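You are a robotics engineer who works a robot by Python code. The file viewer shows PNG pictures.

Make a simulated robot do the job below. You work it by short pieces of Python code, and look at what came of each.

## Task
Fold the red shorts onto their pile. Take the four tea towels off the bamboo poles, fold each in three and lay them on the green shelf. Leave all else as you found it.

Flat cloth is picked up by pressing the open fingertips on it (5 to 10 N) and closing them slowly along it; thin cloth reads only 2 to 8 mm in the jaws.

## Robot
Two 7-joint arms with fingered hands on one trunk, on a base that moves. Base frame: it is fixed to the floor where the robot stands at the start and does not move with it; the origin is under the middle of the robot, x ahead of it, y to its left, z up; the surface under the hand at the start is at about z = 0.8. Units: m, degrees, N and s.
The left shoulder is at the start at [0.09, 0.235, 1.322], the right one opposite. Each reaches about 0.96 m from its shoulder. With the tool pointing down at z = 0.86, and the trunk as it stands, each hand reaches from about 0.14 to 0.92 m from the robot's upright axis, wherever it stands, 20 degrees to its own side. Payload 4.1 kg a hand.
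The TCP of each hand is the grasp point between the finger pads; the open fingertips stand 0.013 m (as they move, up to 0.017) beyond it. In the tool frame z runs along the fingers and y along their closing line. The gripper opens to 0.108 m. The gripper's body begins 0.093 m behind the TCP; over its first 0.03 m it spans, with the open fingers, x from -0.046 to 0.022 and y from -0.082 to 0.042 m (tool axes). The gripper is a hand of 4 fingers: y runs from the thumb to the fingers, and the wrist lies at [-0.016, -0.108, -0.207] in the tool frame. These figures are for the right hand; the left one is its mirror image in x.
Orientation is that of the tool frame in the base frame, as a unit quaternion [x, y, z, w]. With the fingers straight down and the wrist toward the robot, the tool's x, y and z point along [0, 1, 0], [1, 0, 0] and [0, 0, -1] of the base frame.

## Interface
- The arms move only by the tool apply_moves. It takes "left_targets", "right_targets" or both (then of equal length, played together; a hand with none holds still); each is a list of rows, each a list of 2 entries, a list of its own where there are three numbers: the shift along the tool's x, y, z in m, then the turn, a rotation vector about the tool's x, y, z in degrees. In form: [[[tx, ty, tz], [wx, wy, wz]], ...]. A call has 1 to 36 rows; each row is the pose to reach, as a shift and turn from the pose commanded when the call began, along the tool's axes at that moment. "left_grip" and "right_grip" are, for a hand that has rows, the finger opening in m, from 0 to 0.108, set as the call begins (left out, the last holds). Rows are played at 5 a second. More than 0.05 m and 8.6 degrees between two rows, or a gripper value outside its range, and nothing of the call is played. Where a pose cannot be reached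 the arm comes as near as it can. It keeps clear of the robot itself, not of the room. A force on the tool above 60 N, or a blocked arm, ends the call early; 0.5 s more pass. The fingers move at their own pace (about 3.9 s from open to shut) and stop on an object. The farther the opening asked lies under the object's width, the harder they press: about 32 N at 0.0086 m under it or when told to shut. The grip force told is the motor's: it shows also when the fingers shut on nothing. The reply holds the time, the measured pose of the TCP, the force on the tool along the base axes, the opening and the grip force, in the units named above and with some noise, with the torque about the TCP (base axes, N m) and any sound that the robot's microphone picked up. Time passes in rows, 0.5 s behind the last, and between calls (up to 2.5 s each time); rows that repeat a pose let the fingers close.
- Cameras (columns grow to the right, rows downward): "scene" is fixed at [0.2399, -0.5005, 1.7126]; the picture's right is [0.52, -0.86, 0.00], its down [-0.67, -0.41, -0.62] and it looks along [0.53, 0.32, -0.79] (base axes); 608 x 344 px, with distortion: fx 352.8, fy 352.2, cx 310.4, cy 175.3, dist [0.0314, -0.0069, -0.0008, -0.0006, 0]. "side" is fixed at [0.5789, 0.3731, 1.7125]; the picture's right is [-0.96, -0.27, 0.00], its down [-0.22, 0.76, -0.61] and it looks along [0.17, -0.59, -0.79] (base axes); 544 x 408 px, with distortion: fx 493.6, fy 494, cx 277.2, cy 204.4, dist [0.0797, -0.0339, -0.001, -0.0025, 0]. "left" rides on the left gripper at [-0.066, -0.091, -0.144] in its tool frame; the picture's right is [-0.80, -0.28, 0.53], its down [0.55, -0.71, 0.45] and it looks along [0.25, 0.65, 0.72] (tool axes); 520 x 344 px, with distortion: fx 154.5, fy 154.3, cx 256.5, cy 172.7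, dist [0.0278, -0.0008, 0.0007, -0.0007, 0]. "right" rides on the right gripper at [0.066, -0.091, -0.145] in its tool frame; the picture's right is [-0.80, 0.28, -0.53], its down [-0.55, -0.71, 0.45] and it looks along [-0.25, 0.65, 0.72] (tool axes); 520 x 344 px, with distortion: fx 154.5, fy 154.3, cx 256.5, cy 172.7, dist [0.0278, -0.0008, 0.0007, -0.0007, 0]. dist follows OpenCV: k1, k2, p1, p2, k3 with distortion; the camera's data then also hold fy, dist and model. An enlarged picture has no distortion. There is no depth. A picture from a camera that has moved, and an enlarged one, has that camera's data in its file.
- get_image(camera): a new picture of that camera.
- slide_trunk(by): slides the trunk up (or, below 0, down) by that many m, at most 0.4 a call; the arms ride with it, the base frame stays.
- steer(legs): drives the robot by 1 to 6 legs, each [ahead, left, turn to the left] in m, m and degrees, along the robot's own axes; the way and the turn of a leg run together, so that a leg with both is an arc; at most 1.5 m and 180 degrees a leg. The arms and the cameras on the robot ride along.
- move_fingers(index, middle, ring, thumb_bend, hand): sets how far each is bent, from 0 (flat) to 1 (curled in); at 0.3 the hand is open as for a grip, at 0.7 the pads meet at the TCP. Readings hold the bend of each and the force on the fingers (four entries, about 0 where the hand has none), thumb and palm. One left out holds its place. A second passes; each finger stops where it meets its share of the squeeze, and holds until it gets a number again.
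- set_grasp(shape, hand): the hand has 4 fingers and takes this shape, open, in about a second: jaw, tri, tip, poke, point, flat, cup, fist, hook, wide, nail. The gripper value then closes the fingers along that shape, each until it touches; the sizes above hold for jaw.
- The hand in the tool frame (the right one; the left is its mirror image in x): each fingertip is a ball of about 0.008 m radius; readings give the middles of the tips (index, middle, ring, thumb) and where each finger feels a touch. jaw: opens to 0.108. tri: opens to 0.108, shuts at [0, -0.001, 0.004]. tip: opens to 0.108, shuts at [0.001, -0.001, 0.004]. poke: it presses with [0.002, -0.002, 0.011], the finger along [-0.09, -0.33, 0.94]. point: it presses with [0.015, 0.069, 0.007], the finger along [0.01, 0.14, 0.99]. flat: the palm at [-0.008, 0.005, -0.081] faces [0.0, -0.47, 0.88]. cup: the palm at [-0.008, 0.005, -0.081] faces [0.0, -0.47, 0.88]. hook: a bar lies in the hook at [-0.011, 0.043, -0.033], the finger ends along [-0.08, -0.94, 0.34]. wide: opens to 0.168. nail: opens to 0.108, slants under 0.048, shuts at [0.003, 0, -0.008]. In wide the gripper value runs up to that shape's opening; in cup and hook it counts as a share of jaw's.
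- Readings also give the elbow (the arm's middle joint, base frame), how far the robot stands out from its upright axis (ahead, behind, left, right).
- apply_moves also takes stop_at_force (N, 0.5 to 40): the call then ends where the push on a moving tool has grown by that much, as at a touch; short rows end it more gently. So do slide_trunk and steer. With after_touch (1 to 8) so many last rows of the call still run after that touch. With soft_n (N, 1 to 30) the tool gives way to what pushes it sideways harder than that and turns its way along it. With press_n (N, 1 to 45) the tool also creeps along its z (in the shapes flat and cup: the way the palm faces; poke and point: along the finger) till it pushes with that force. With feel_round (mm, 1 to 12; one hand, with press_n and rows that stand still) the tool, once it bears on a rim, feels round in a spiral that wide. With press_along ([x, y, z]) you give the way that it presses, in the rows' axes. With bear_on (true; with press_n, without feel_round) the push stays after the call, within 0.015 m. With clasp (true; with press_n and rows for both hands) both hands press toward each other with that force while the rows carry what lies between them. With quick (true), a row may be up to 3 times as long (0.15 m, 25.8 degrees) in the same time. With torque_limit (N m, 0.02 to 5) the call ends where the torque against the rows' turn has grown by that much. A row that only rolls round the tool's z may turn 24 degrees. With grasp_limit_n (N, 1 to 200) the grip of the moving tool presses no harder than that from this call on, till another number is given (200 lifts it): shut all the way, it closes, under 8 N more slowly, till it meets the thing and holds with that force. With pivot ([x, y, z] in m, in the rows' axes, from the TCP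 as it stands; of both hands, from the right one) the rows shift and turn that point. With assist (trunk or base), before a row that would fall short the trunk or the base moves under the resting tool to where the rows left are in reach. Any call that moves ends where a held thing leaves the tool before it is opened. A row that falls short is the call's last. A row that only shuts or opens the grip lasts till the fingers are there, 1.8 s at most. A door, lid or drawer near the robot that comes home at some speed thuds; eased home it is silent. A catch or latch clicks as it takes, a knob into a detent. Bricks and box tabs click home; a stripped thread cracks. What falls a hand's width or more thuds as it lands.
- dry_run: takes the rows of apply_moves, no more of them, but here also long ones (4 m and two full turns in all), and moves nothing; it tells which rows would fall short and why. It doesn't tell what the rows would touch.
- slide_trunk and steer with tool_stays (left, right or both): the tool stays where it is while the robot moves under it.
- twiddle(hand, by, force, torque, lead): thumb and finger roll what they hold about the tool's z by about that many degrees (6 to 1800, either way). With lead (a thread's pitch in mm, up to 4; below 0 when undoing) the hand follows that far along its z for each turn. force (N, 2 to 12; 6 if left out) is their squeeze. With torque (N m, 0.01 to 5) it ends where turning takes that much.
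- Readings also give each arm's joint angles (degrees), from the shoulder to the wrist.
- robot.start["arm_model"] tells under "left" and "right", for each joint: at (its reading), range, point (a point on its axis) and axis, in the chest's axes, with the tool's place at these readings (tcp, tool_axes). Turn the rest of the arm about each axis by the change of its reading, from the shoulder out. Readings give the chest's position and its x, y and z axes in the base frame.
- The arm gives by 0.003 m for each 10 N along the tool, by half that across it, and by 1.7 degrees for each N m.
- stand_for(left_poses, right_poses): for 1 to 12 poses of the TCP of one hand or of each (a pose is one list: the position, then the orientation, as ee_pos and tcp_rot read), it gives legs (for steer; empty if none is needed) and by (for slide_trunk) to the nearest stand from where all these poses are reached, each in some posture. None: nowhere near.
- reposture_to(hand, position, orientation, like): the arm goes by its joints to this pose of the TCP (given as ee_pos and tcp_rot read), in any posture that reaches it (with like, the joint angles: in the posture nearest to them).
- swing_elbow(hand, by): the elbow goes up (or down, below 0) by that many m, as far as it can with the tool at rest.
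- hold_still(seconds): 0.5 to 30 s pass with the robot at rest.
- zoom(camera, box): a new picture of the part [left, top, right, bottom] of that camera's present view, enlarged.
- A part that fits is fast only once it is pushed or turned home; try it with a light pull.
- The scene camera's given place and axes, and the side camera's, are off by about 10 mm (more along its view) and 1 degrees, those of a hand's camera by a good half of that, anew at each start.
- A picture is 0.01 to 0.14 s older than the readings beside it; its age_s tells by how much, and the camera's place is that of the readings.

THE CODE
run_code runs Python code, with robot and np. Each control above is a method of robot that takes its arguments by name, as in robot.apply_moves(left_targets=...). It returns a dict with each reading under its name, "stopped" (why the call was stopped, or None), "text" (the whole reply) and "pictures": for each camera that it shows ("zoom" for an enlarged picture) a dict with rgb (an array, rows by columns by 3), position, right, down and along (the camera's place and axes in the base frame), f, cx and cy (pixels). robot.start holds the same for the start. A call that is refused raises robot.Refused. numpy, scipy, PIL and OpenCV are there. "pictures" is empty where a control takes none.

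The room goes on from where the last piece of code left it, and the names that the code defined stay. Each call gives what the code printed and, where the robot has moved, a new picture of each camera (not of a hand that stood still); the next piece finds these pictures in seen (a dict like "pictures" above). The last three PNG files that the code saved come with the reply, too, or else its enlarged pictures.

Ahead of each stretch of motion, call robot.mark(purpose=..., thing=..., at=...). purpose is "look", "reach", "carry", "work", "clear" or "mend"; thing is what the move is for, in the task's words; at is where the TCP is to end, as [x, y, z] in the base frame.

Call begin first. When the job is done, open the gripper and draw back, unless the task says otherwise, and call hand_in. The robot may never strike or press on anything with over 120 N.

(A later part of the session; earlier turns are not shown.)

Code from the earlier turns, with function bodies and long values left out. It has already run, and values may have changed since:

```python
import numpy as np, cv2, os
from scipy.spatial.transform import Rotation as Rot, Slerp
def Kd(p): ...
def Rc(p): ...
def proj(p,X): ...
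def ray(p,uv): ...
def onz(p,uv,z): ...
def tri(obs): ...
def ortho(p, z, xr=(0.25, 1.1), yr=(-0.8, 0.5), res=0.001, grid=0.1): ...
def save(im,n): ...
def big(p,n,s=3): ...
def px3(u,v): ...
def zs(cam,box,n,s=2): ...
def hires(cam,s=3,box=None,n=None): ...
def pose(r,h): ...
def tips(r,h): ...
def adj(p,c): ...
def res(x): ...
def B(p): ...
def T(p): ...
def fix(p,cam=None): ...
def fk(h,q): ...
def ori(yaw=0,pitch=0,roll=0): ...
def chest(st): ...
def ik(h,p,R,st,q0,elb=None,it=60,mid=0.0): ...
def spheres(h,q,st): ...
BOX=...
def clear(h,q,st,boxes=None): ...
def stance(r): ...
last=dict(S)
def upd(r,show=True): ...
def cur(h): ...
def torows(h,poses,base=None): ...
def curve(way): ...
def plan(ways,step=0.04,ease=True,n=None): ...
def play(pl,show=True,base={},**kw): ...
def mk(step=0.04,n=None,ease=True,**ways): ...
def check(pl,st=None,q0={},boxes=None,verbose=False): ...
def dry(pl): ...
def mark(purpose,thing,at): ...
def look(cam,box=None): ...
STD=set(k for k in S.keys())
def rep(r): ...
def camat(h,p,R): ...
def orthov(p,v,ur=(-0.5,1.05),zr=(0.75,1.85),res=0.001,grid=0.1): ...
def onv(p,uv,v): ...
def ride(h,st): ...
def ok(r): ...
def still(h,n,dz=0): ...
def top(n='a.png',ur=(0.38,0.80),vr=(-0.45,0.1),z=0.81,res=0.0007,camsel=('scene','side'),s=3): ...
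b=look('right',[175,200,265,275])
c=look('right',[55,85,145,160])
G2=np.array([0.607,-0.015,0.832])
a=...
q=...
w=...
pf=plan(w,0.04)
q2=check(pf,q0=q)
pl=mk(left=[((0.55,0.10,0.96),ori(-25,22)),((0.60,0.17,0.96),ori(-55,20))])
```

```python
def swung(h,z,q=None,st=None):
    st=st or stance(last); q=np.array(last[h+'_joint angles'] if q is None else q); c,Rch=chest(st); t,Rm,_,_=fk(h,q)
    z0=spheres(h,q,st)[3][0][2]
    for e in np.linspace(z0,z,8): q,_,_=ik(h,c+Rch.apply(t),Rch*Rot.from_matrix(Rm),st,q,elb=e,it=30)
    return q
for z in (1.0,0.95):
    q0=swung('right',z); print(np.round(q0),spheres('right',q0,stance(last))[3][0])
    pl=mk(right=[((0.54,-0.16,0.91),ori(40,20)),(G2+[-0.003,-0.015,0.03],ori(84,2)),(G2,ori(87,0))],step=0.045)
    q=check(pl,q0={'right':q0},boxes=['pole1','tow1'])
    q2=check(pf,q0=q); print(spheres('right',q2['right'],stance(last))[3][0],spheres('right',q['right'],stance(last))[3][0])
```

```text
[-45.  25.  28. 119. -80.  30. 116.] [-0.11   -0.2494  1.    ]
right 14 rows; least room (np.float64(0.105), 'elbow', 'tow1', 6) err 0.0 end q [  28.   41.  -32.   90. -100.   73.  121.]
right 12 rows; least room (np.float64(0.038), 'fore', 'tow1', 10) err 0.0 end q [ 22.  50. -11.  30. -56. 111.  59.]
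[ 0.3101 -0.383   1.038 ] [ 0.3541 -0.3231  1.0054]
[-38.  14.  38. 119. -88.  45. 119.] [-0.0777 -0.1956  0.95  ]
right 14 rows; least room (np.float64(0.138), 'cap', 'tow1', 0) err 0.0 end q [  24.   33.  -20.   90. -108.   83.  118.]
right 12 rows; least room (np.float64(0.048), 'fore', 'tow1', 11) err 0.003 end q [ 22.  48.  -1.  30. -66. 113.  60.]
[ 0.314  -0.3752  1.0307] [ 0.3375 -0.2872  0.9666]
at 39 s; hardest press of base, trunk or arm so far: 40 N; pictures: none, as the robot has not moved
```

```python
mark('reach','red shorts',G2)
ok(upd(robot.swing_elbow(hand='right',by=-0.09)))
pl=mk(right=[((0.54,-0.16,0.91),ori(40,20)),(G2+[-0.003,-0.015,0.03],ori(84,2)),(G2,ori(87,0))],
      left=[((0.55,0.12,0.96),ori(-28,22)),((0.60,0.19,0.96),ori(-58,20)),((0.602,0.195,0.96),ori(-62,20))],step=0.045)
q=check(pl); print(check(pl,boxes=['pole1','tow1']))
assert clear('right',q['right'],stance(last),['pole1','tow1'])[0]>0.08
ok(play(pl,right_grip=0.046,left_grip=0.06))
b=look('right',[170,120,330,280]); big(b,'b.png',2)
print(T(tips(last,'right')))
```

```text
t 40.8 | stance [0.083 0.134 0.2   1.249]
  left [0.5103 0.008  0.9096] z [ 0.49 -0.05 -0.87] y [ 0.86 -0.09  0.5 ] F [-0.5 -0.4 -2.1] w 0.0358 g 0.0 ff [0.0, 0.1, 0.0, 0.0, 0.1, 0.0] q [  37.    6.  -90.  113.  -33. -107.   86.] elb [0.39 0.36 0.94]
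  right [ 0.4132 -0.3283  0.9078] z [ 0.58  0.05 -0.82] y [0.81 0.07 0.58] F [-0.5 -1.1 -0.4] w 0.0358 g 0.0 ff [0.1, 0.1, 0.0, 0.0, 0.0, 0.0] q [-45.  25.  28. 119. -80.  30. 116.] elb [-0.11 -0.25  1.  ]
   ['hardest press of base, trunk or arm so far: 40 N', 'stops so far: 2']
right 14 rows; least room (np.float64(0.059), 'knuckle', 'table', 13) err 0.0 end q [  28.   41.  -32.   90. -100.   73.  121.]
left 14 rows; least room (np.float64(0.072), 'elbow', 'table', 0) err 0.0 end q [ 56.  63. -84. 129.  21. -23.  51.]
right 14 rows; least room (np.float64(0.105), 'elbow', 'tow1', 6) err 0.0 end q [  28.   41.  -32.   90. -100.   73.  121.]
left 14 rows; least room (np.float64(0.535), 'cam', 'tow1', 0) err 0.0 end q [ 56.  63. -84. 129.  21. -23.  51.]
{'right': array([ 28.121 ,  40.787 , -31.6184,  89.6346, -99.5554,  73.0699, 120.7517]), 'left': array([ 56.3606,  63.2861, -83.7805, 128.7122,  20.7774, -23.3674,  50.6081])}
t 44.7 | stance [0.086 0.136 0.2   1.25 ]
  left [0.6016 0.1953 0.9597] z [ 0.17 -0.3  -0.94] y [ 0.45 -0.83  0.35] F [-0.6  0.1  0.7] w 0.0579 g 0.1 ff [0.0, 0.0, 0.1, 0.0, 0.0, 0.0] q [ 55.  63. -83. 130.  19. -25.  51.] elb [0.4  0.66 1.18]
  right [ 0.6058 -0.0142  0.831 ] z [-0.01  0.   -1.  ] y [0.05 1.   0.  ] F [ 3.3 -0.5 -0.7] w 0.0442 g 0.2 ff [0.0, 0.1, 0.0, 0.0, 0.0, 0.0] q [  27.   41.  -30.   91. -100.   74.  122.] elb [ 0.35 -0.32  1.  ]
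   ["left joints allow a turn about the tool's z of: [220.0, -120.0]", "right joints allow a turn about the tool's z of: [70.0, -360.0]", 'hardest press of base, trunk or arm so far: 40 N', 'stops so far: 2']
[[ 0.5997  0.0165  0.8269]
 [ 0.6171  0.0158  0.8272]
 [ 0.6351  0.0148  0.8306]
 [ 0.6069 -0.0457  0.8275]]
at 45 s; hardest press of base, trunk or arm so far: 40 N; pictures: scene, right, left, side, b.png
```

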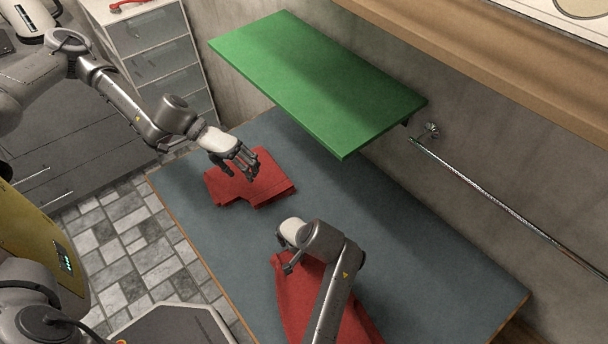

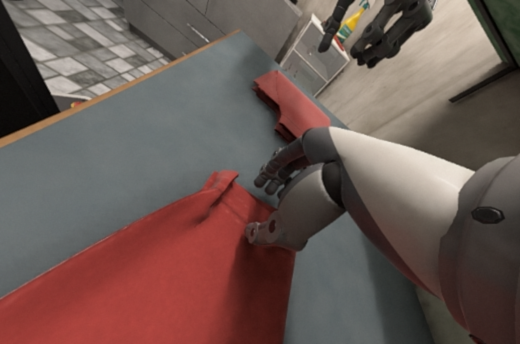

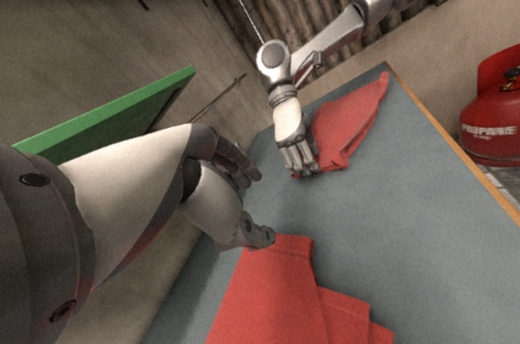

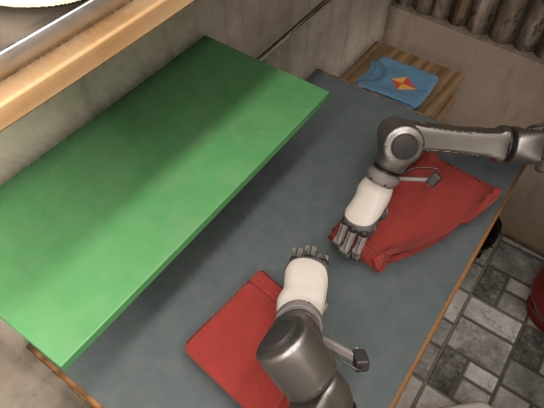

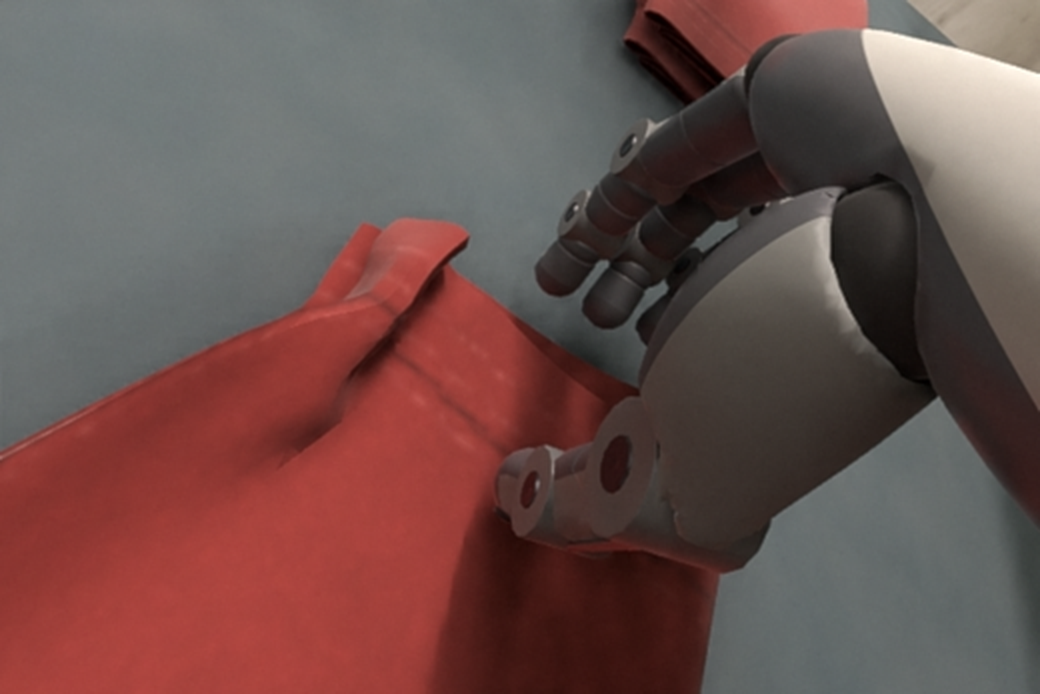

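```python
def press(hs,n=3,F=7,**kw): return upd(robot.apply_moves(**{h+'_targets':still('',n) for h in hs},press_n=F,**kw))
def shut(hs,n=8,F=7,**kw): return upd(robot.apply_moves(**{h+'_targets':still('',n) for h in hs},**{h+'_grip':0 for h in hs},press_n=F,**kw))
mark('reach','red shorts',G2-[0,0,.015])
pl={'right':[((0.607,-0.014,0.826),ori(87,-3)),((0.607,-0.014,0.822),ori(87,-4))]+[((0.607,-0.014,0.822),ori(87,-4))]*4}
ok(play(pl,press_n=7))
if last['right_force'][2]<5: ok(press(['right']))
print(T(tips(last,'right')))
mark('work','red shorts',G2-[0,0,.015])
ok(shut(['right'],8))
a=look('left',[275,135,365,195]); b=look('right',[200,140,320,260]); big(a,'a.png',2); big(b,'b.png',2)
```

```text
t 46.4 | stance [0.086 0.136 0.2   1.25 ]
  left [0.6009 0.1953 0.9599] z [ 0.17 -0.3  -0.94] y [ 0.44 -0.83  0.35] F [-2.9 -0.2 -1.7] w 0.0579 g 0.1 ff [0.0, 0.0, 0.0, 0.0, 0.0, 0.0] q [ 55.  63. -83. 130.  19. -25.  51.] elb [0.4  0.66 1.18]
  right [ 0.6084 -0.0132  0.8152] z [ 0.   -0.06 -1.  ] y [ 0.06  1.   -0.06] F [ 4.2 -0.7  9. ] w 0.0451 g 0.1 ff [7.9, 0.0, 0.0, 0.0, 0.0, 0.1] q [  28.   40.  -32.   90. -104.   74.  123.] elb [ 0.36 -0.32  1.  ]
   ['left_mean force: [-2.15, 1.13, -1.15]', 'right_mean force: [3.16, -1.57, 6.55]', 'right_touch: [[0.0128, 0.0307, 0.0128], -, -, -]', "right joints allow a turn about the tool's z of: [60.0, -150.0]", 'hardest press of base, trunk or arm so far: 40 N', 'stops so far: 2']
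[[ 0.6019  0.0164  0.8102]
 [ 0.6198  0.0165  0.8097]
 [ 0.6379  0.0157  0.8134]
 [ 0.6094 -0.0448  0.8136]]
t 48.5 | stance [0.086 0.137 0.2   1.25 ]
  left [0.6009 0.1955 0.9601] z [ 0.17 -0.3  -0.94] y [ 0.44 -0.83  0.35] F [-3.2  0.4 -1.9] w 0.0579 g 0.1 ff [0.0, 0.0, 0.1, 0.0, 0.0, 0.0] q [ 55.  63. -83. 130.  19. -25.  51.] elb [0.4  0.66 1.18]
  right [ 0.6082 -0.013   0.8153] z [ 0.01 -0.07 -1.  ] y [ 0.05  1.   -0.07] F [2.7 0.7 5. ] w 0.0034 g 16.6 ff [0.0, 0.1, 0.1, 0.0, 0.0, 0.0] q [  28.   40.  -33.   91. -105.   74.  123.] elb [ 0.36 -0.32  1.  ]
   ['left_mean force: [-2.81, 0.9, -2.63]', 'right_mean force: [3.88, -1.22, 6.59]', "right joints allow a turn about the tool's z of: [60.0, -150.0]", 'hardest press of base, trunk or arm so far: 40 N', 'stops so far: 2']
at 49 s; hardest press of base, trunk or arm so far: 40 N; pictures: scene, right, side, a.png, b.png
```

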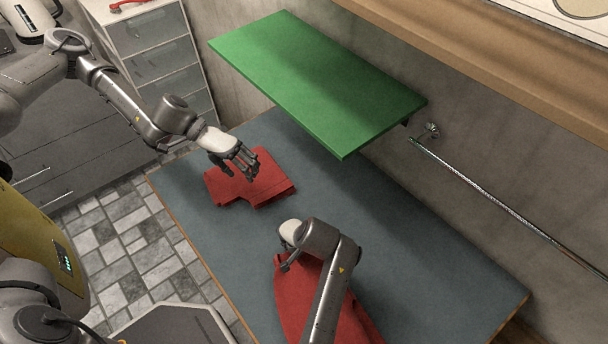

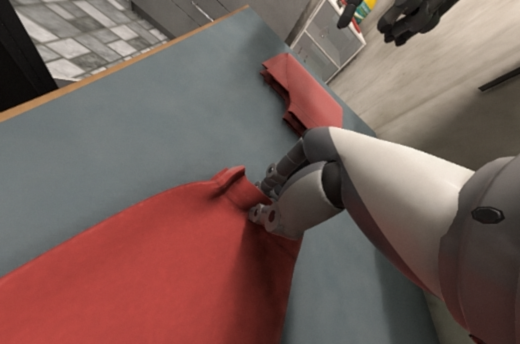

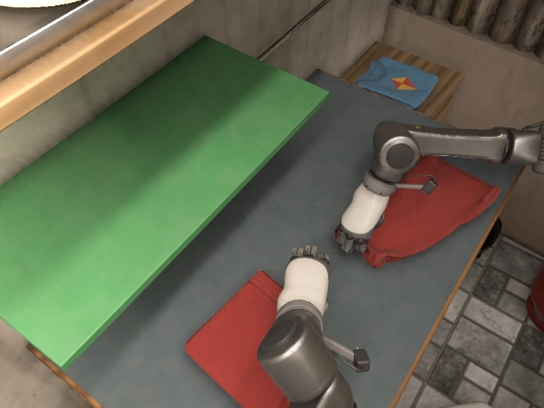

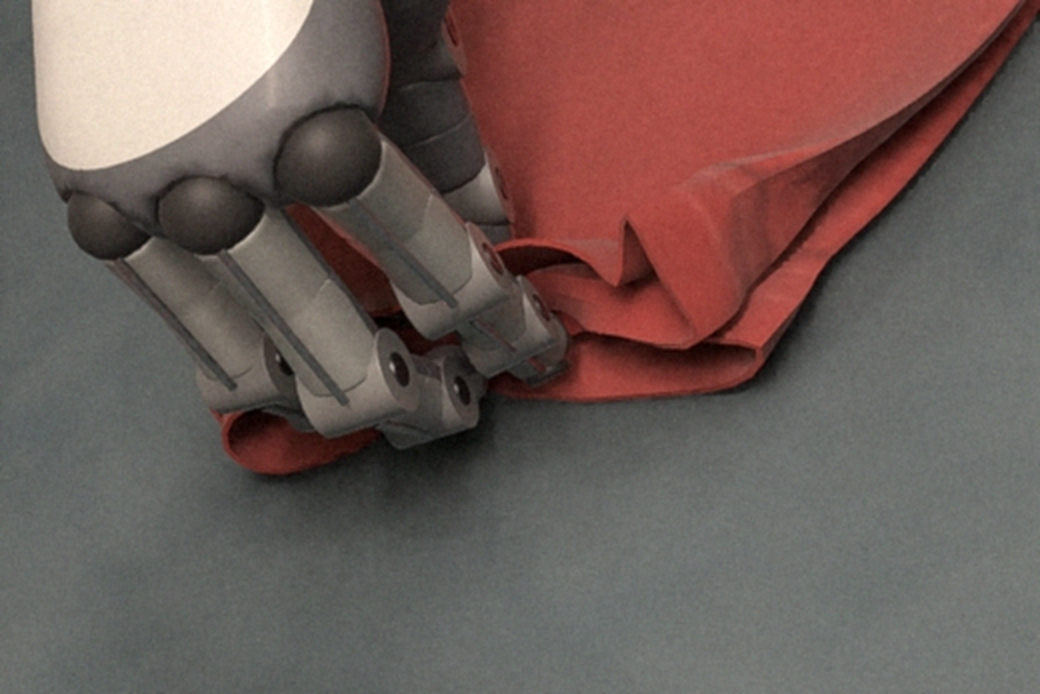

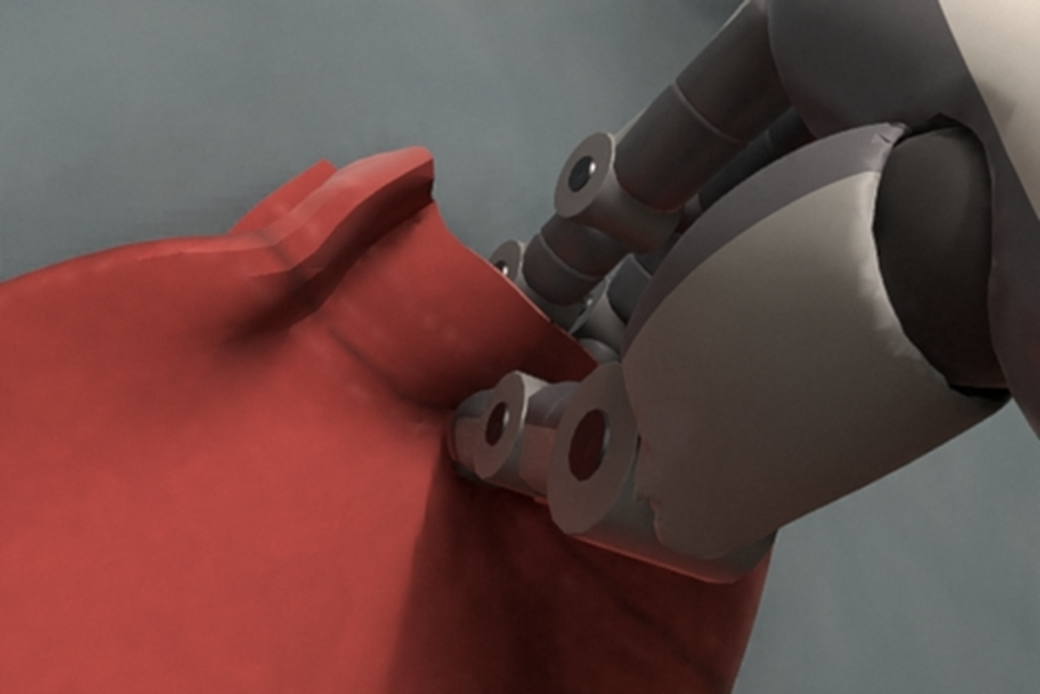

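```python
mark('work','red shorts',[0.597,-0.12,0.925])
p,R=cur('right')
pl=mk(right=[((0.606,-0.026,0.845),ori(87,-2)),((0.602,-0.065,0.895),ori(87,3)),((0.597,-0.12,0.93),ori(86,9))],step=0.025)
pl['right']=[(p,R)]+pl['right']
check(pl); ok(play(pl))
a=look('left',[275,75,425,195]); b=look('side',[320,130,480,280]); big(a,'a.png',2); big(b,'b.png',2)
```

```text
right 9 rows; least room (np.float64(0.04), 'knuckle', 'table', 0) err 0.0 end q [ 21.  52. -17.  93. -82.  80. 113.]
t 52.2 | stance [0.086 0.136 0.2   1.25 ]
  left [0.6011 0.1946 0.96  ] z [ 0.17 -0.3  -0.94] y [ 0.45 -0.83  0.35] F [-2.5  0.2 -0.8] w 0.0579 g 0.1 ff [0.0, 0.0, 0.1, 0.0, 0.0, 0.0] q [ 55.  63. -83. 130.  19. -25.  51.] elb [0.4  0.66 1.18]
  right [ 0.5968 -0.1205  0.9267] z [ 0.    0.15 -0.99] y [0.06 0.99 0.15] F [ 2.2 -0.4 -2.3] w 0.0 g 31.5 ff [0.0, 0.0, 0.1, 0.1, 0.0, 0.1] q [ 21.  53. -17.  94. -81.  79. 113.] elb [ 0.31 -0.39  1.04]
   ["right joints allow a turn about the tool's z of: [50.0, -300.0]", 'hardest press of base, trunk or arm so far: 40 N', 'stops so far: 2']
at 52 s; hardest press of base, trunk or arm so far: 40 N; pictures: scene, right, side, a.png, b.png
```

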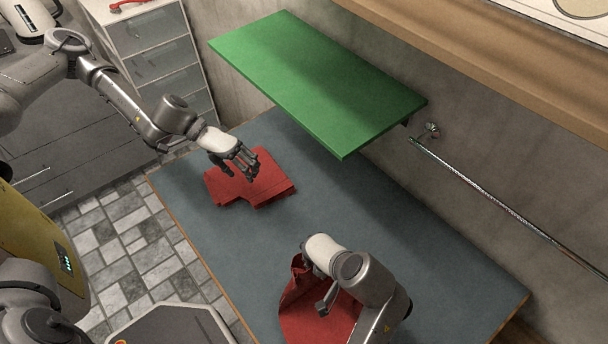

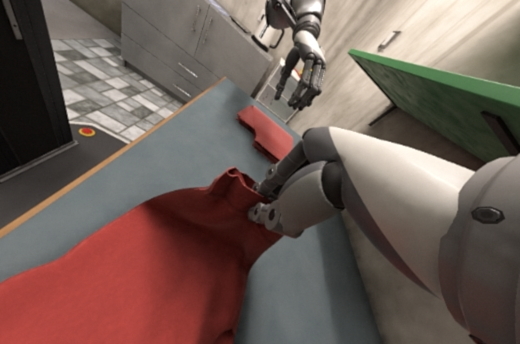

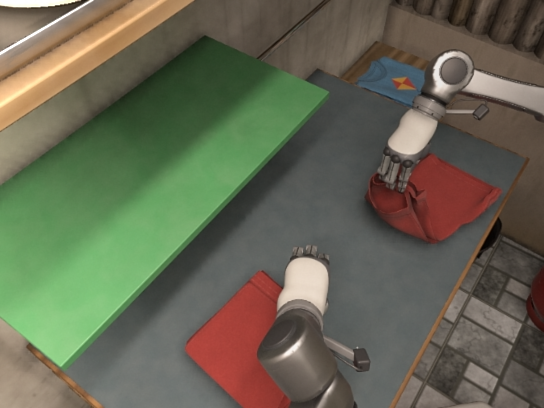

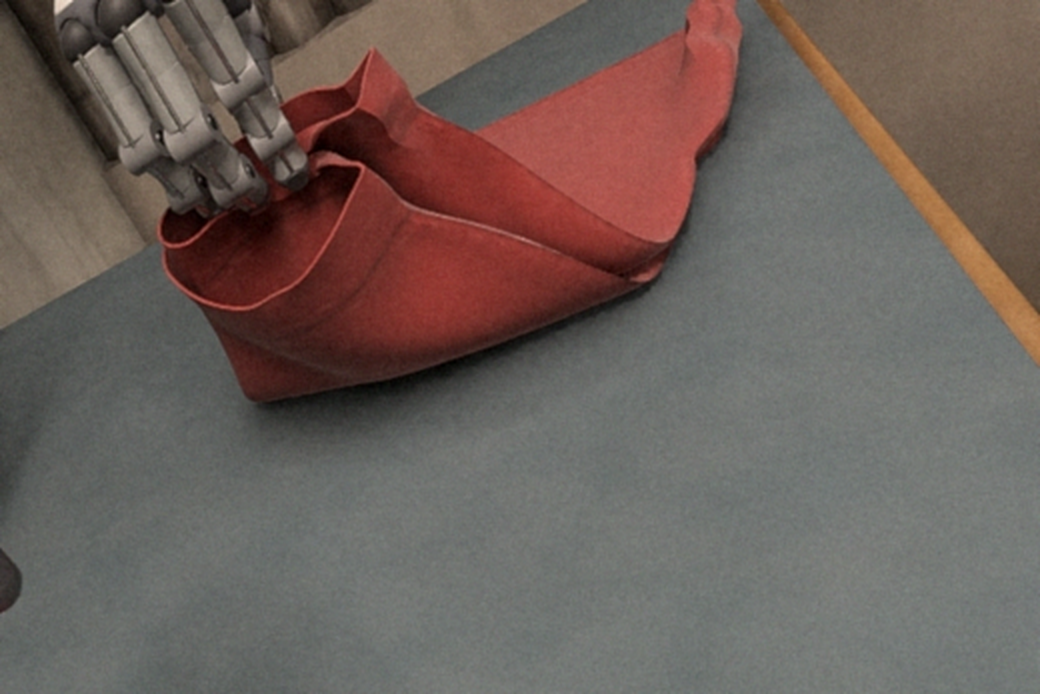

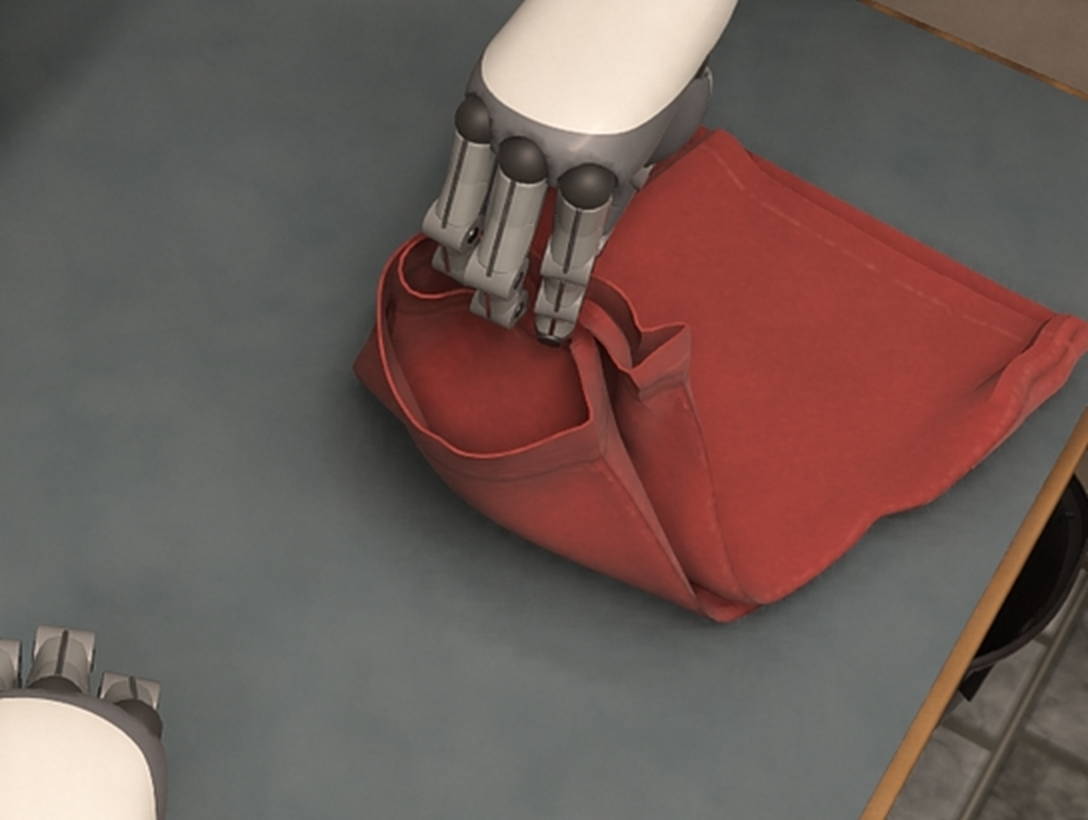

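```python
mark('work','red shorts',[0.578,-0.35,0.85])
pl=mk(right=[((0.592,-0.19,0.952),ori(85,16)),((0.585,-0.28,0.925),ori(85,26)),((0.578,-0.352,0.85),ori(85,34))],step=0.035)
q=check(pl); dry(pl); ok(play(pl))
top(); b=look('side',[350,110,530,260]); big(b,'b.png',2); a=look('left',[305,45,425,155]); big(a,'c.png',2)
```

```text
right 10 rows; least room (np.float64(0.035), 'fore', 'tow1', 7) err 0.0 end q [ 20.  52. -10.  35. -60. 107.  60.]
every row is in reach
right fingertips at the last pose, as now bent (base frame): [[0.42, -0.516, 0.848], [0.438, -0.524, 0.847], [0.453, -0.534, 0.85], [0.424, -0.532, 0.84]]
t 54.8 | stance [0.086 0.135 0.2   1.249]
  left [0.6011 0.1942 0.96  ] z [ 0.17 -0.3  -0.94] y [ 0.45 -0.83  0.35] F [-4.4 -0.9 -0.8] w 0.0579 g 0.1 ff [0.1, 0.1, 0.0, 0.0, 0.0, 0.0] q [ 55.  63. -83. 130.  19. -25.  51.] elb [0.4  0.66 1.18]
  right [ 0.5778 -0.3522  0.8497] z [ 0.05  0.56 -0.83] y [0.07 0.82 0.56] F [ 2.4  1.1 -0.8] w 0.0 g 32.0 ff [0.0, 0.1, 0.0, 0.0, 0.1, 0.0] q [ 19.  52.  -9.  38. -59. 106.  61.] elb [ 0.29 -0.39  1.04]
   ["right joints allow a turn about the tool's z of: [100.0, -230.0]", 'hardest press of base, trunk or arm so far: 40 N', 'stops so far: 2']
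at 55 s; hardest press of base, trunk or arm so far: 40 N; pictures: scene, right, side, a.png, b.png, c.png
```

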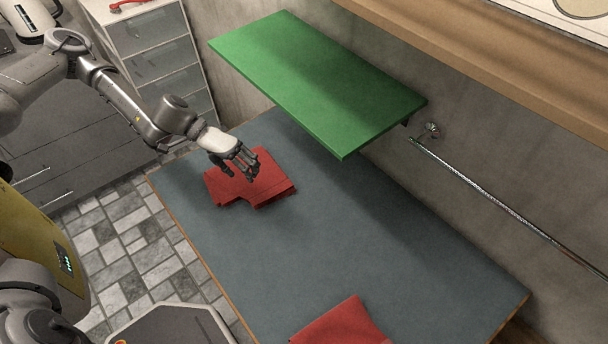

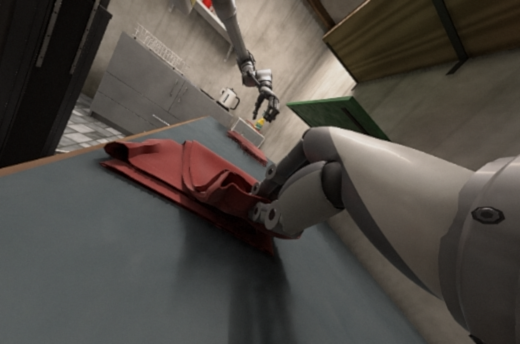

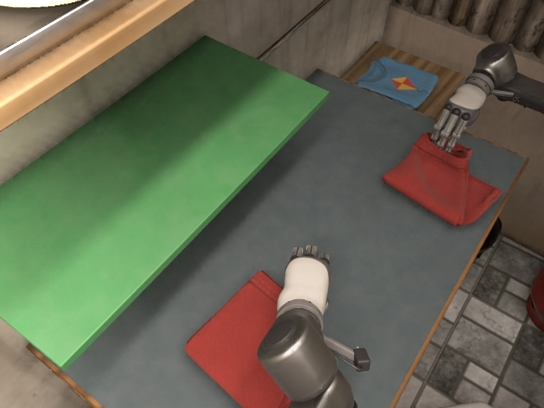

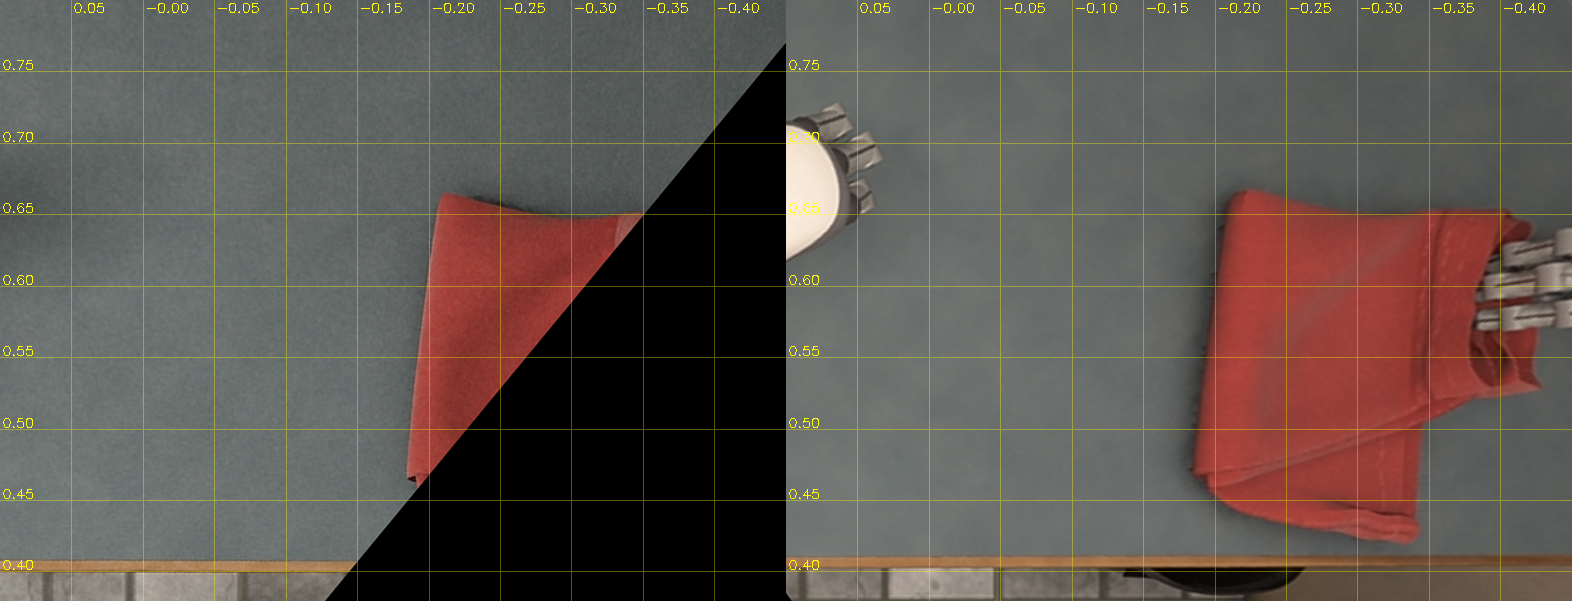

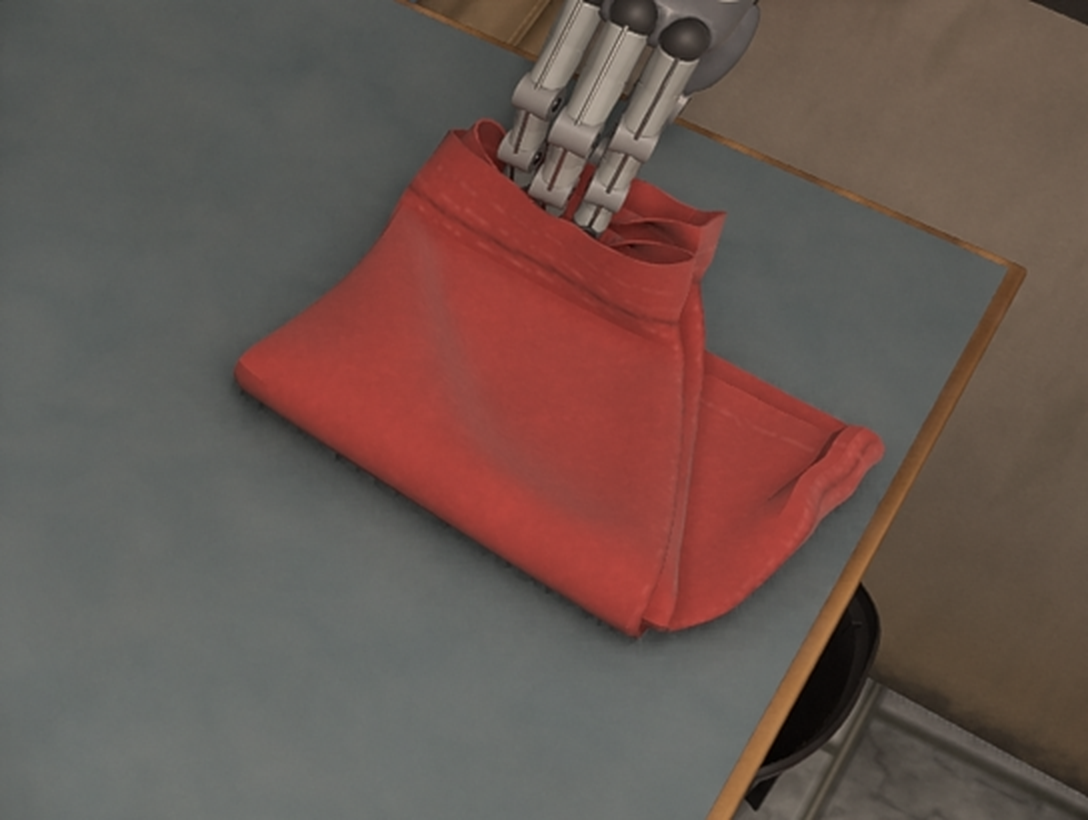

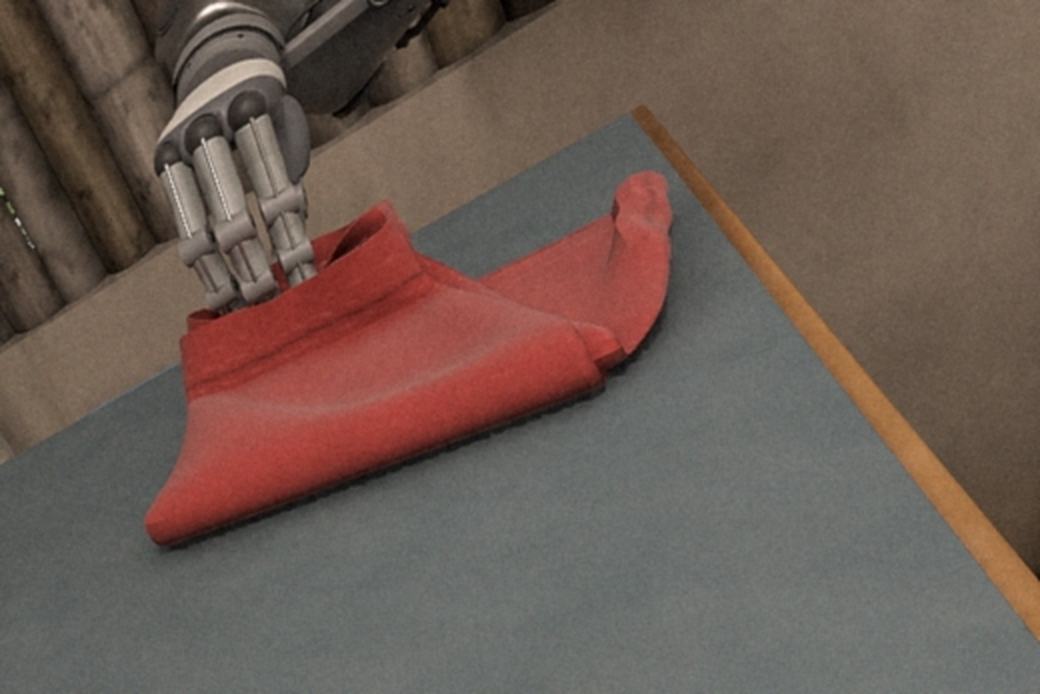

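```python
mark('clear','red shorts',[0.56,-0.42,0.95])
pR,RR=cur('right'); pL,RL=cur('left')
pl=mk(right=[((0.575,-0.395,0.862),ori(85,24)),((0.565,-0.425,0.90),ori(75,15)),((0.55,-0.42,0.96),ori(45,15))],
      left=[((0.597,0.12,0.955),ori(-70,20)),((0.588,0.0,0.935),ori(-83,20)),((0.575,-0.12,0.90),ori(-96,20))],step=0.04)
pl={'right':[(pR,RR),(pR+[0,-0.003,0],RR)]+pl['right'],'left':[(pL,RL),(pL+[0,-0.005,0],RL)]+pl['left']}
q=check(pl); dry(pl)
ok(play(pl,right_grip=0.03,left_grip=0.07))
b=look('side',[350,110,530,260]); big(b,'b.png',2); a=look('left',[230,90,410,250]); big(a,'c.png',2); top()
```

```text
right 13 rows; least room (np.float64(-0.052), 'cap', 'tow1', 11) err 0.0 end q [-12.  68.  13.  81. -62.  66. 106.]
left 13 rows; least room (np.float64(0.083), 'wrist', 'shelf', 12) err 0.0 end q [  84.   16. -107.   91.   44.    1.   38.]
every row is in reach
left fingertips at the last pose, as now bent (base frame): [[0.478, -0.332, 0.909], [0.494, -0.34, 0.909], [0.511, -0.347, 0.913], [0.52, -0.273, 0.884]]
right fingertips at the last pose, as now bent (base frame): [[0.378, -0.568, 0.957], [0.387, -0.584, 0.956], [0.392, -0.602, 0.96], [0.369, -0.582, 0.955]]
t 59.4 | stance [0.086 0.133 0.2   1.25 ]
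  left [ 0.5737 -0.1194  0.9004] z [-0.04 -0.34 -0.94] y [-0.1  -0.94  0.34] F [ 1.4  2.1 -1. ] w 0.0701 g 0.1 ff [0.1, 0.0, 0.1, 0.0, 0.0, 0.0] q [  84.   16. -107.   92.   43.    1.   39.] elb [0.55 0.35 1.21]
  right [ 0.5502 -0.4193  0.9605] z [ 0.18  0.18 -0.97] y [0.68 0.68 0.25] F [ 1.2 -0.4 -1. ] w 0.0298 g 0.0 ff [0.1, 0.0, 0.0, 0.1, 0.1, 0.1] q [-13.  67.  15.  82. -63.  67. 107.] elb [ 0.13 -0.46  1.11]
   ["left joints allow a turn about the tool's z of: [110.0, -120.0]", "right joints allow a turn about the tool's z of: [50.0, -300.0]", 'hardest press of base, trunk or arm so far: 40 N', 'stops so far: 2']
at 59 s; hardest press of base, trunk or arm so far: 40 N; pictures: scene, right, left, side, b.png, c.png, a.png
```

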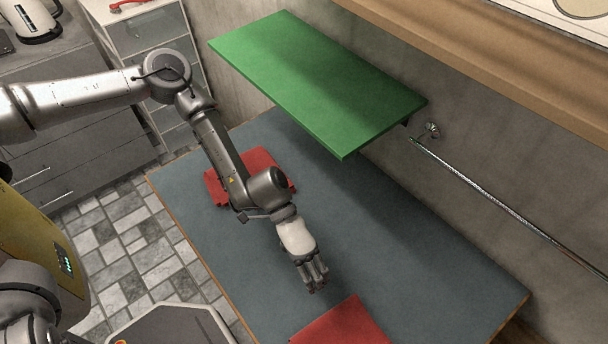

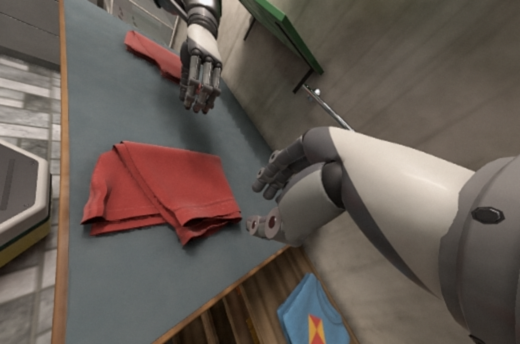

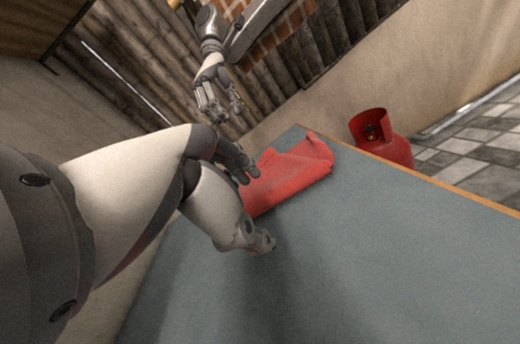

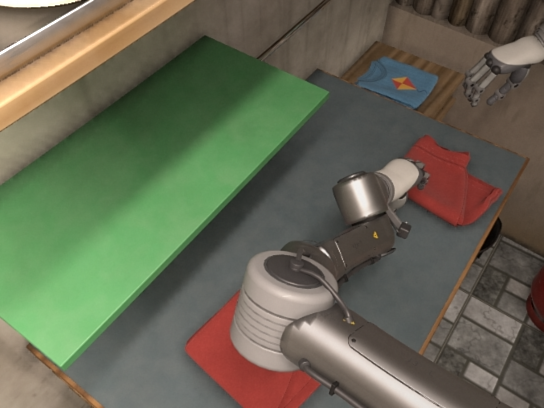

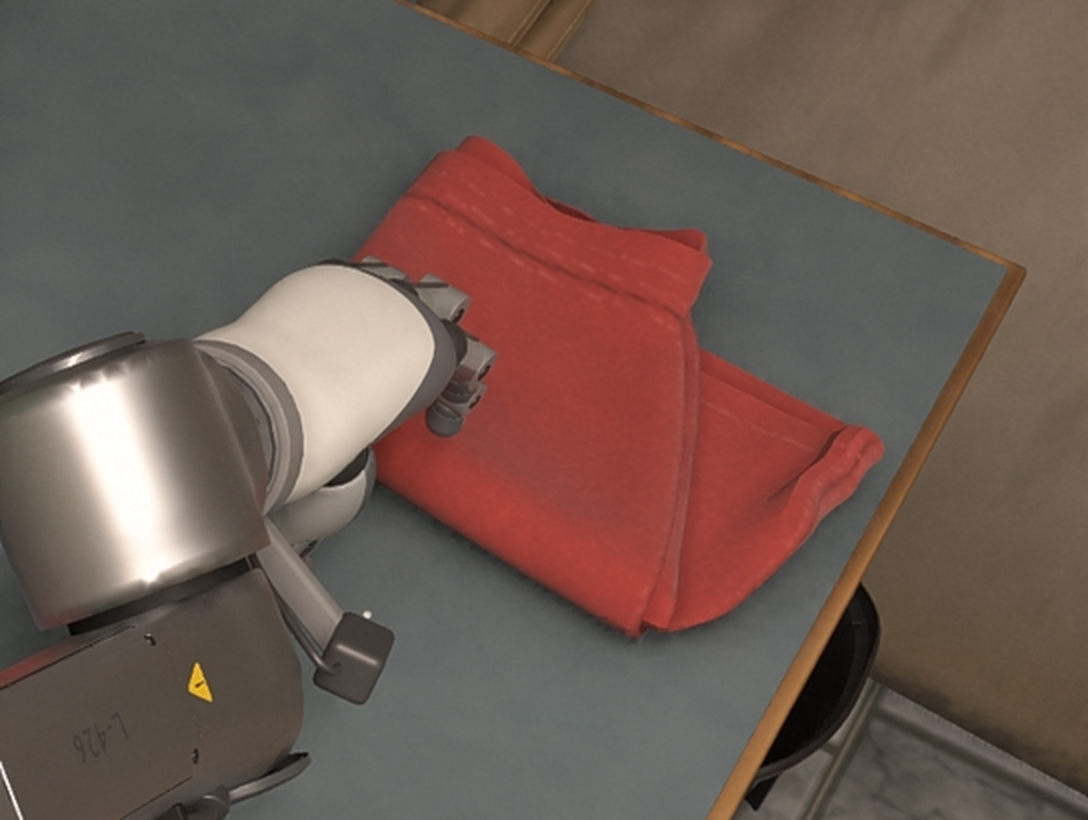

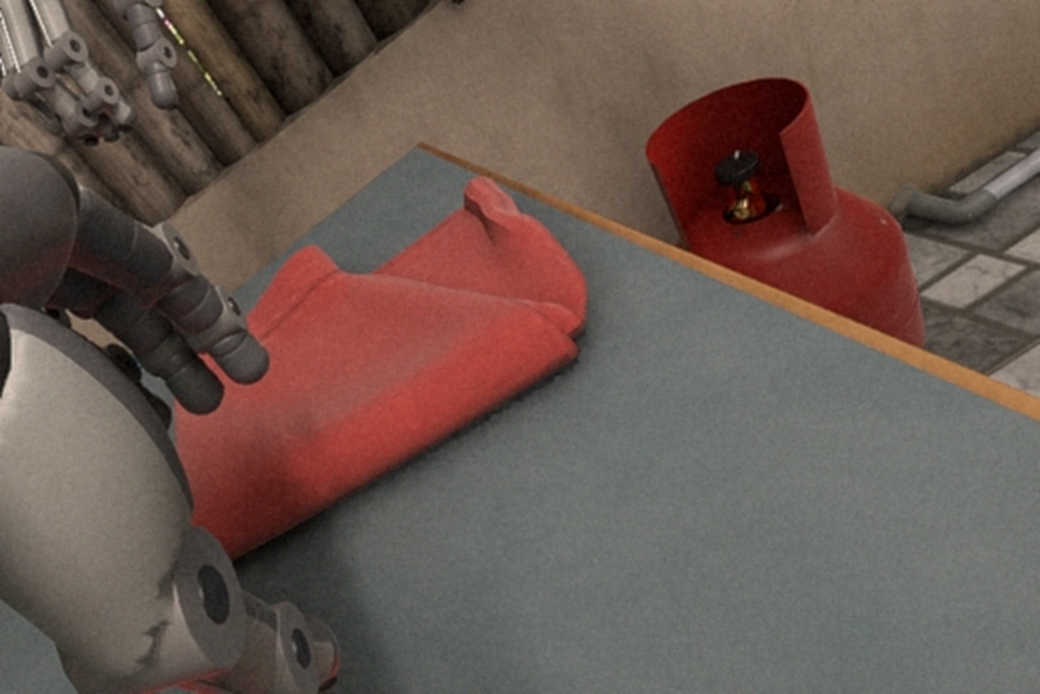

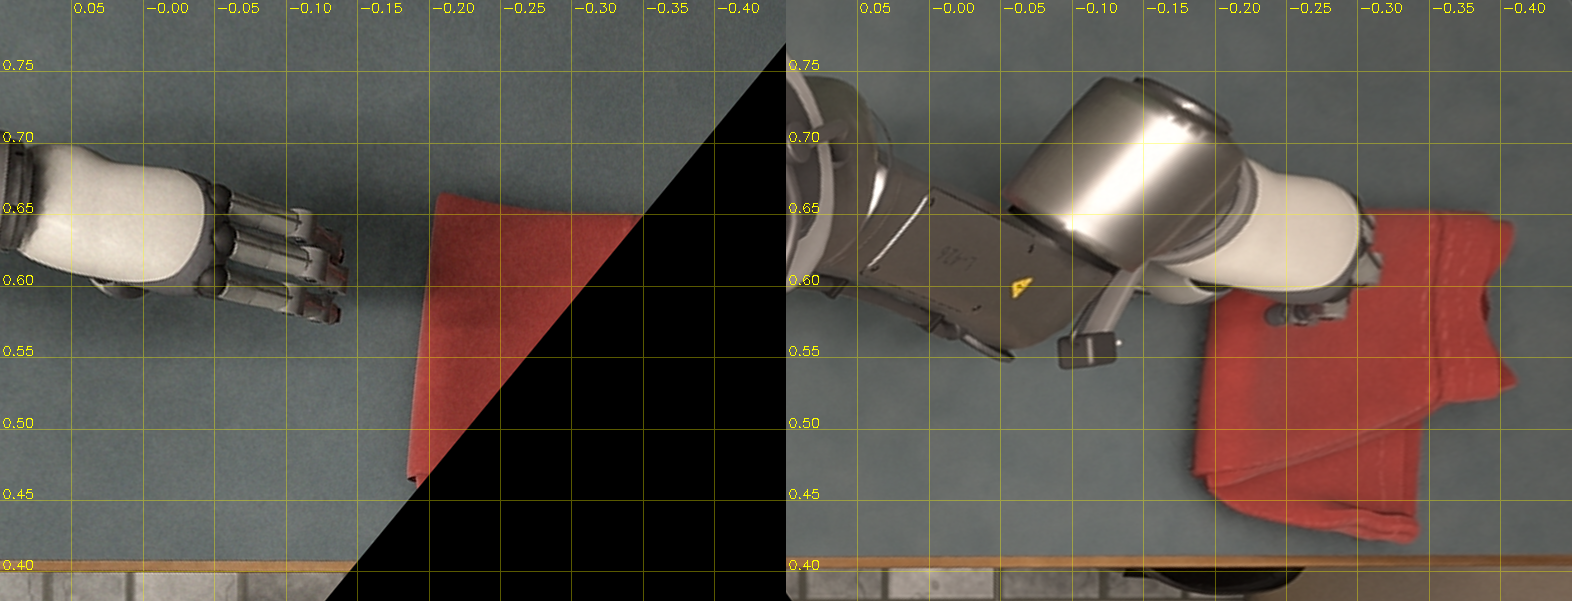

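```python
a=look('left',[170,0,340,120]); big(a,'a.png',2)
for c,r,n in spheres('right',last['right_joint angles'],stance(last))[3:11]: print(n,c,r)
def gate(pl,room=0.01,skip=(),**kw):
    st=stance(last); bx=[k for k in BOX if k not in skip]
    for h,ps in pl.items():
        q=np.array(last[h+'_joint angles']); c0=clear(h,q,st,bx)[0]; worst=(9,); we=0
        for i,(p,R) in enumerate(ps):
            q,ep,er=ik(h,p,R,st,q,it=25); c=clear(h,q,st,bx)+(i,); we=max(we,ep)
            if c[0]<worst[0]: worst=c
        print(h,len(ps),'rows; least room',[float(worst[0])]+list(worst[1:]),'err',round(we,3),'end q',np.round(q))
        if worst[0]<min(room,c0-0.003): raise RuntimeError('too close')
    t=robot.dry_run(**{h+'_targets':torows(h,ps) for h,ps in pl.items()})['text']
    if not t.startswith('every row is in reach'): print(t); raise RuntimeError('out of reach')
    return ok(play(pl,**kw))
def rep(r):
    s=stance(last); print('t',r.get('clock'),'| stance',np.round(s,3))
    for h in('left','right'):
        p,R=cur(h); print(' ',h,p,'F',np.round(T(last[h+'_force']),1),'w',last[h+'_gripper_width'],'g',last[h+'_grasp_force'],'ff',last[h+'_finger forces'],'q',np.round(last[h+'_joint angles']))
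    extra=[l for l in r['text'].split('\n') if l.split(':')[0] not in STD and not any(k in l for k in('joints allow','mean force','stops so far: 2','so far: 40 N'))]
    if extra: print('  ',extra)
```

```text
elbow [ 0.1232 -0.46    1.1107] 0.075
fore [ 0.2158 -0.5182  1.0961] 0.045
fore [ 0.2695 -0.5343  1.0945] 0.045
fore [ 0.3233 -0.5504  1.093 ] 0.045
fore [ 0.377  -0.5664  1.0914] 0.045
cap [ 0.4287 -0.5888  1.0824] 0.052
wrist [ 0.4444 -0.5416  1.1388] 0.06
wrist [ 0.436  -0.5498  1.1481] 0.06
at 59 s; hardest press of base, trunk or arm so far: 40 N; pictures: a.png
```

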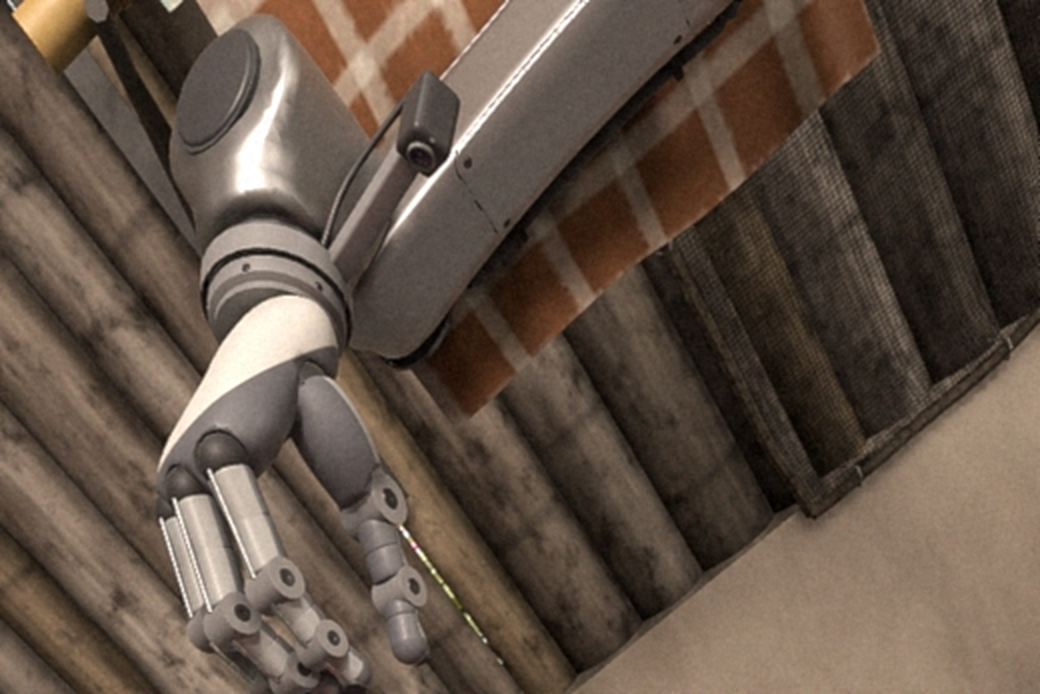

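```python
G3=np.array([0.566,-0.214,0.828])
mark('reach','red shorts',G3)
pl=mk(left=[((0.568,-0.195,0.87),ori(-96,13)),(G3,ori(-96,8))],right=[((0.575,-0.395,0.98),ori(22,15)),((0.59,-0.385,0.99),ori(5,15))],step=0.035)
gate(pl,left_grip=0.052)
ok(press(['left'],5))
print(T(tips(last,'left')))
a=look('right',[100,80,260,220]); big(a,'a.png',2); a=look('scene',[270,260,400,344]); big(a,'b.png',2)
```

```text
left 8 rows; least room [0.059, 'knuckle', 'table', 7] err 0.0 end q [  96.  -11. -129.   66.   57.   12.   51.]
right 8 rows; least room [-0.047, 'cap', 'tow1', 0] err 0.002 end q [ -12.   58.   26.  106. -110.   57.  170.]
t 61.5 | stance [0.086 0.132 0.2   1.25 ]
  left [ 0.5662 -0.2146  0.8286] F [-3.4  0.2  0.9] w 0.0519 g 0.0 ff [0.0, 0.0, 0.1, 0.1, 0.0, 0.1] q [  94.   -9. -126.   66.   45.   10.   59.]
  right [ 0.5903 -0.3854  0.9904] F [-0.3 -1.2 -1. ] w 0.03 g 0.0 ff [0.1, 0.0, 0.1, 0.1, 0.1, 0.0] q [ -13.   57.   28.  107. -111.   58.  172.]
t 62.9 | stance [0.086 0.132 0.2   1.25 ]
  left [ 0.5654 -0.2155  0.8208] F [-1.8 -0.1  0.6] w 0.0519 g 0.0 ff [0.0, 0.0, 0.0, 0.0, 0.0, 0.1] q [  93.  -10. -126.   64.   45.   10.   58.]
  right [ 0.5901 -0.3857  0.9897] F [-0.  -1.4 -0.4] w 0.03 g 0.1 ff [0.1, 0.0, 0.1, 0.0, 0.0, 0.0] q [ -13.   57.   28.  107. -111.   58.  171.]
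[[ 0.553  -0.2486  0.8216]
 [ 0.5709 -0.2503  0.822 ]
 [ 0.5888 -0.252   0.8263]
 [ 0.5718 -0.1829  0.8123]]
at 63 s; hardest press of base, trunk or arm so far: 40 N; pictures: scene, right, left, side, a.png, b.png
```

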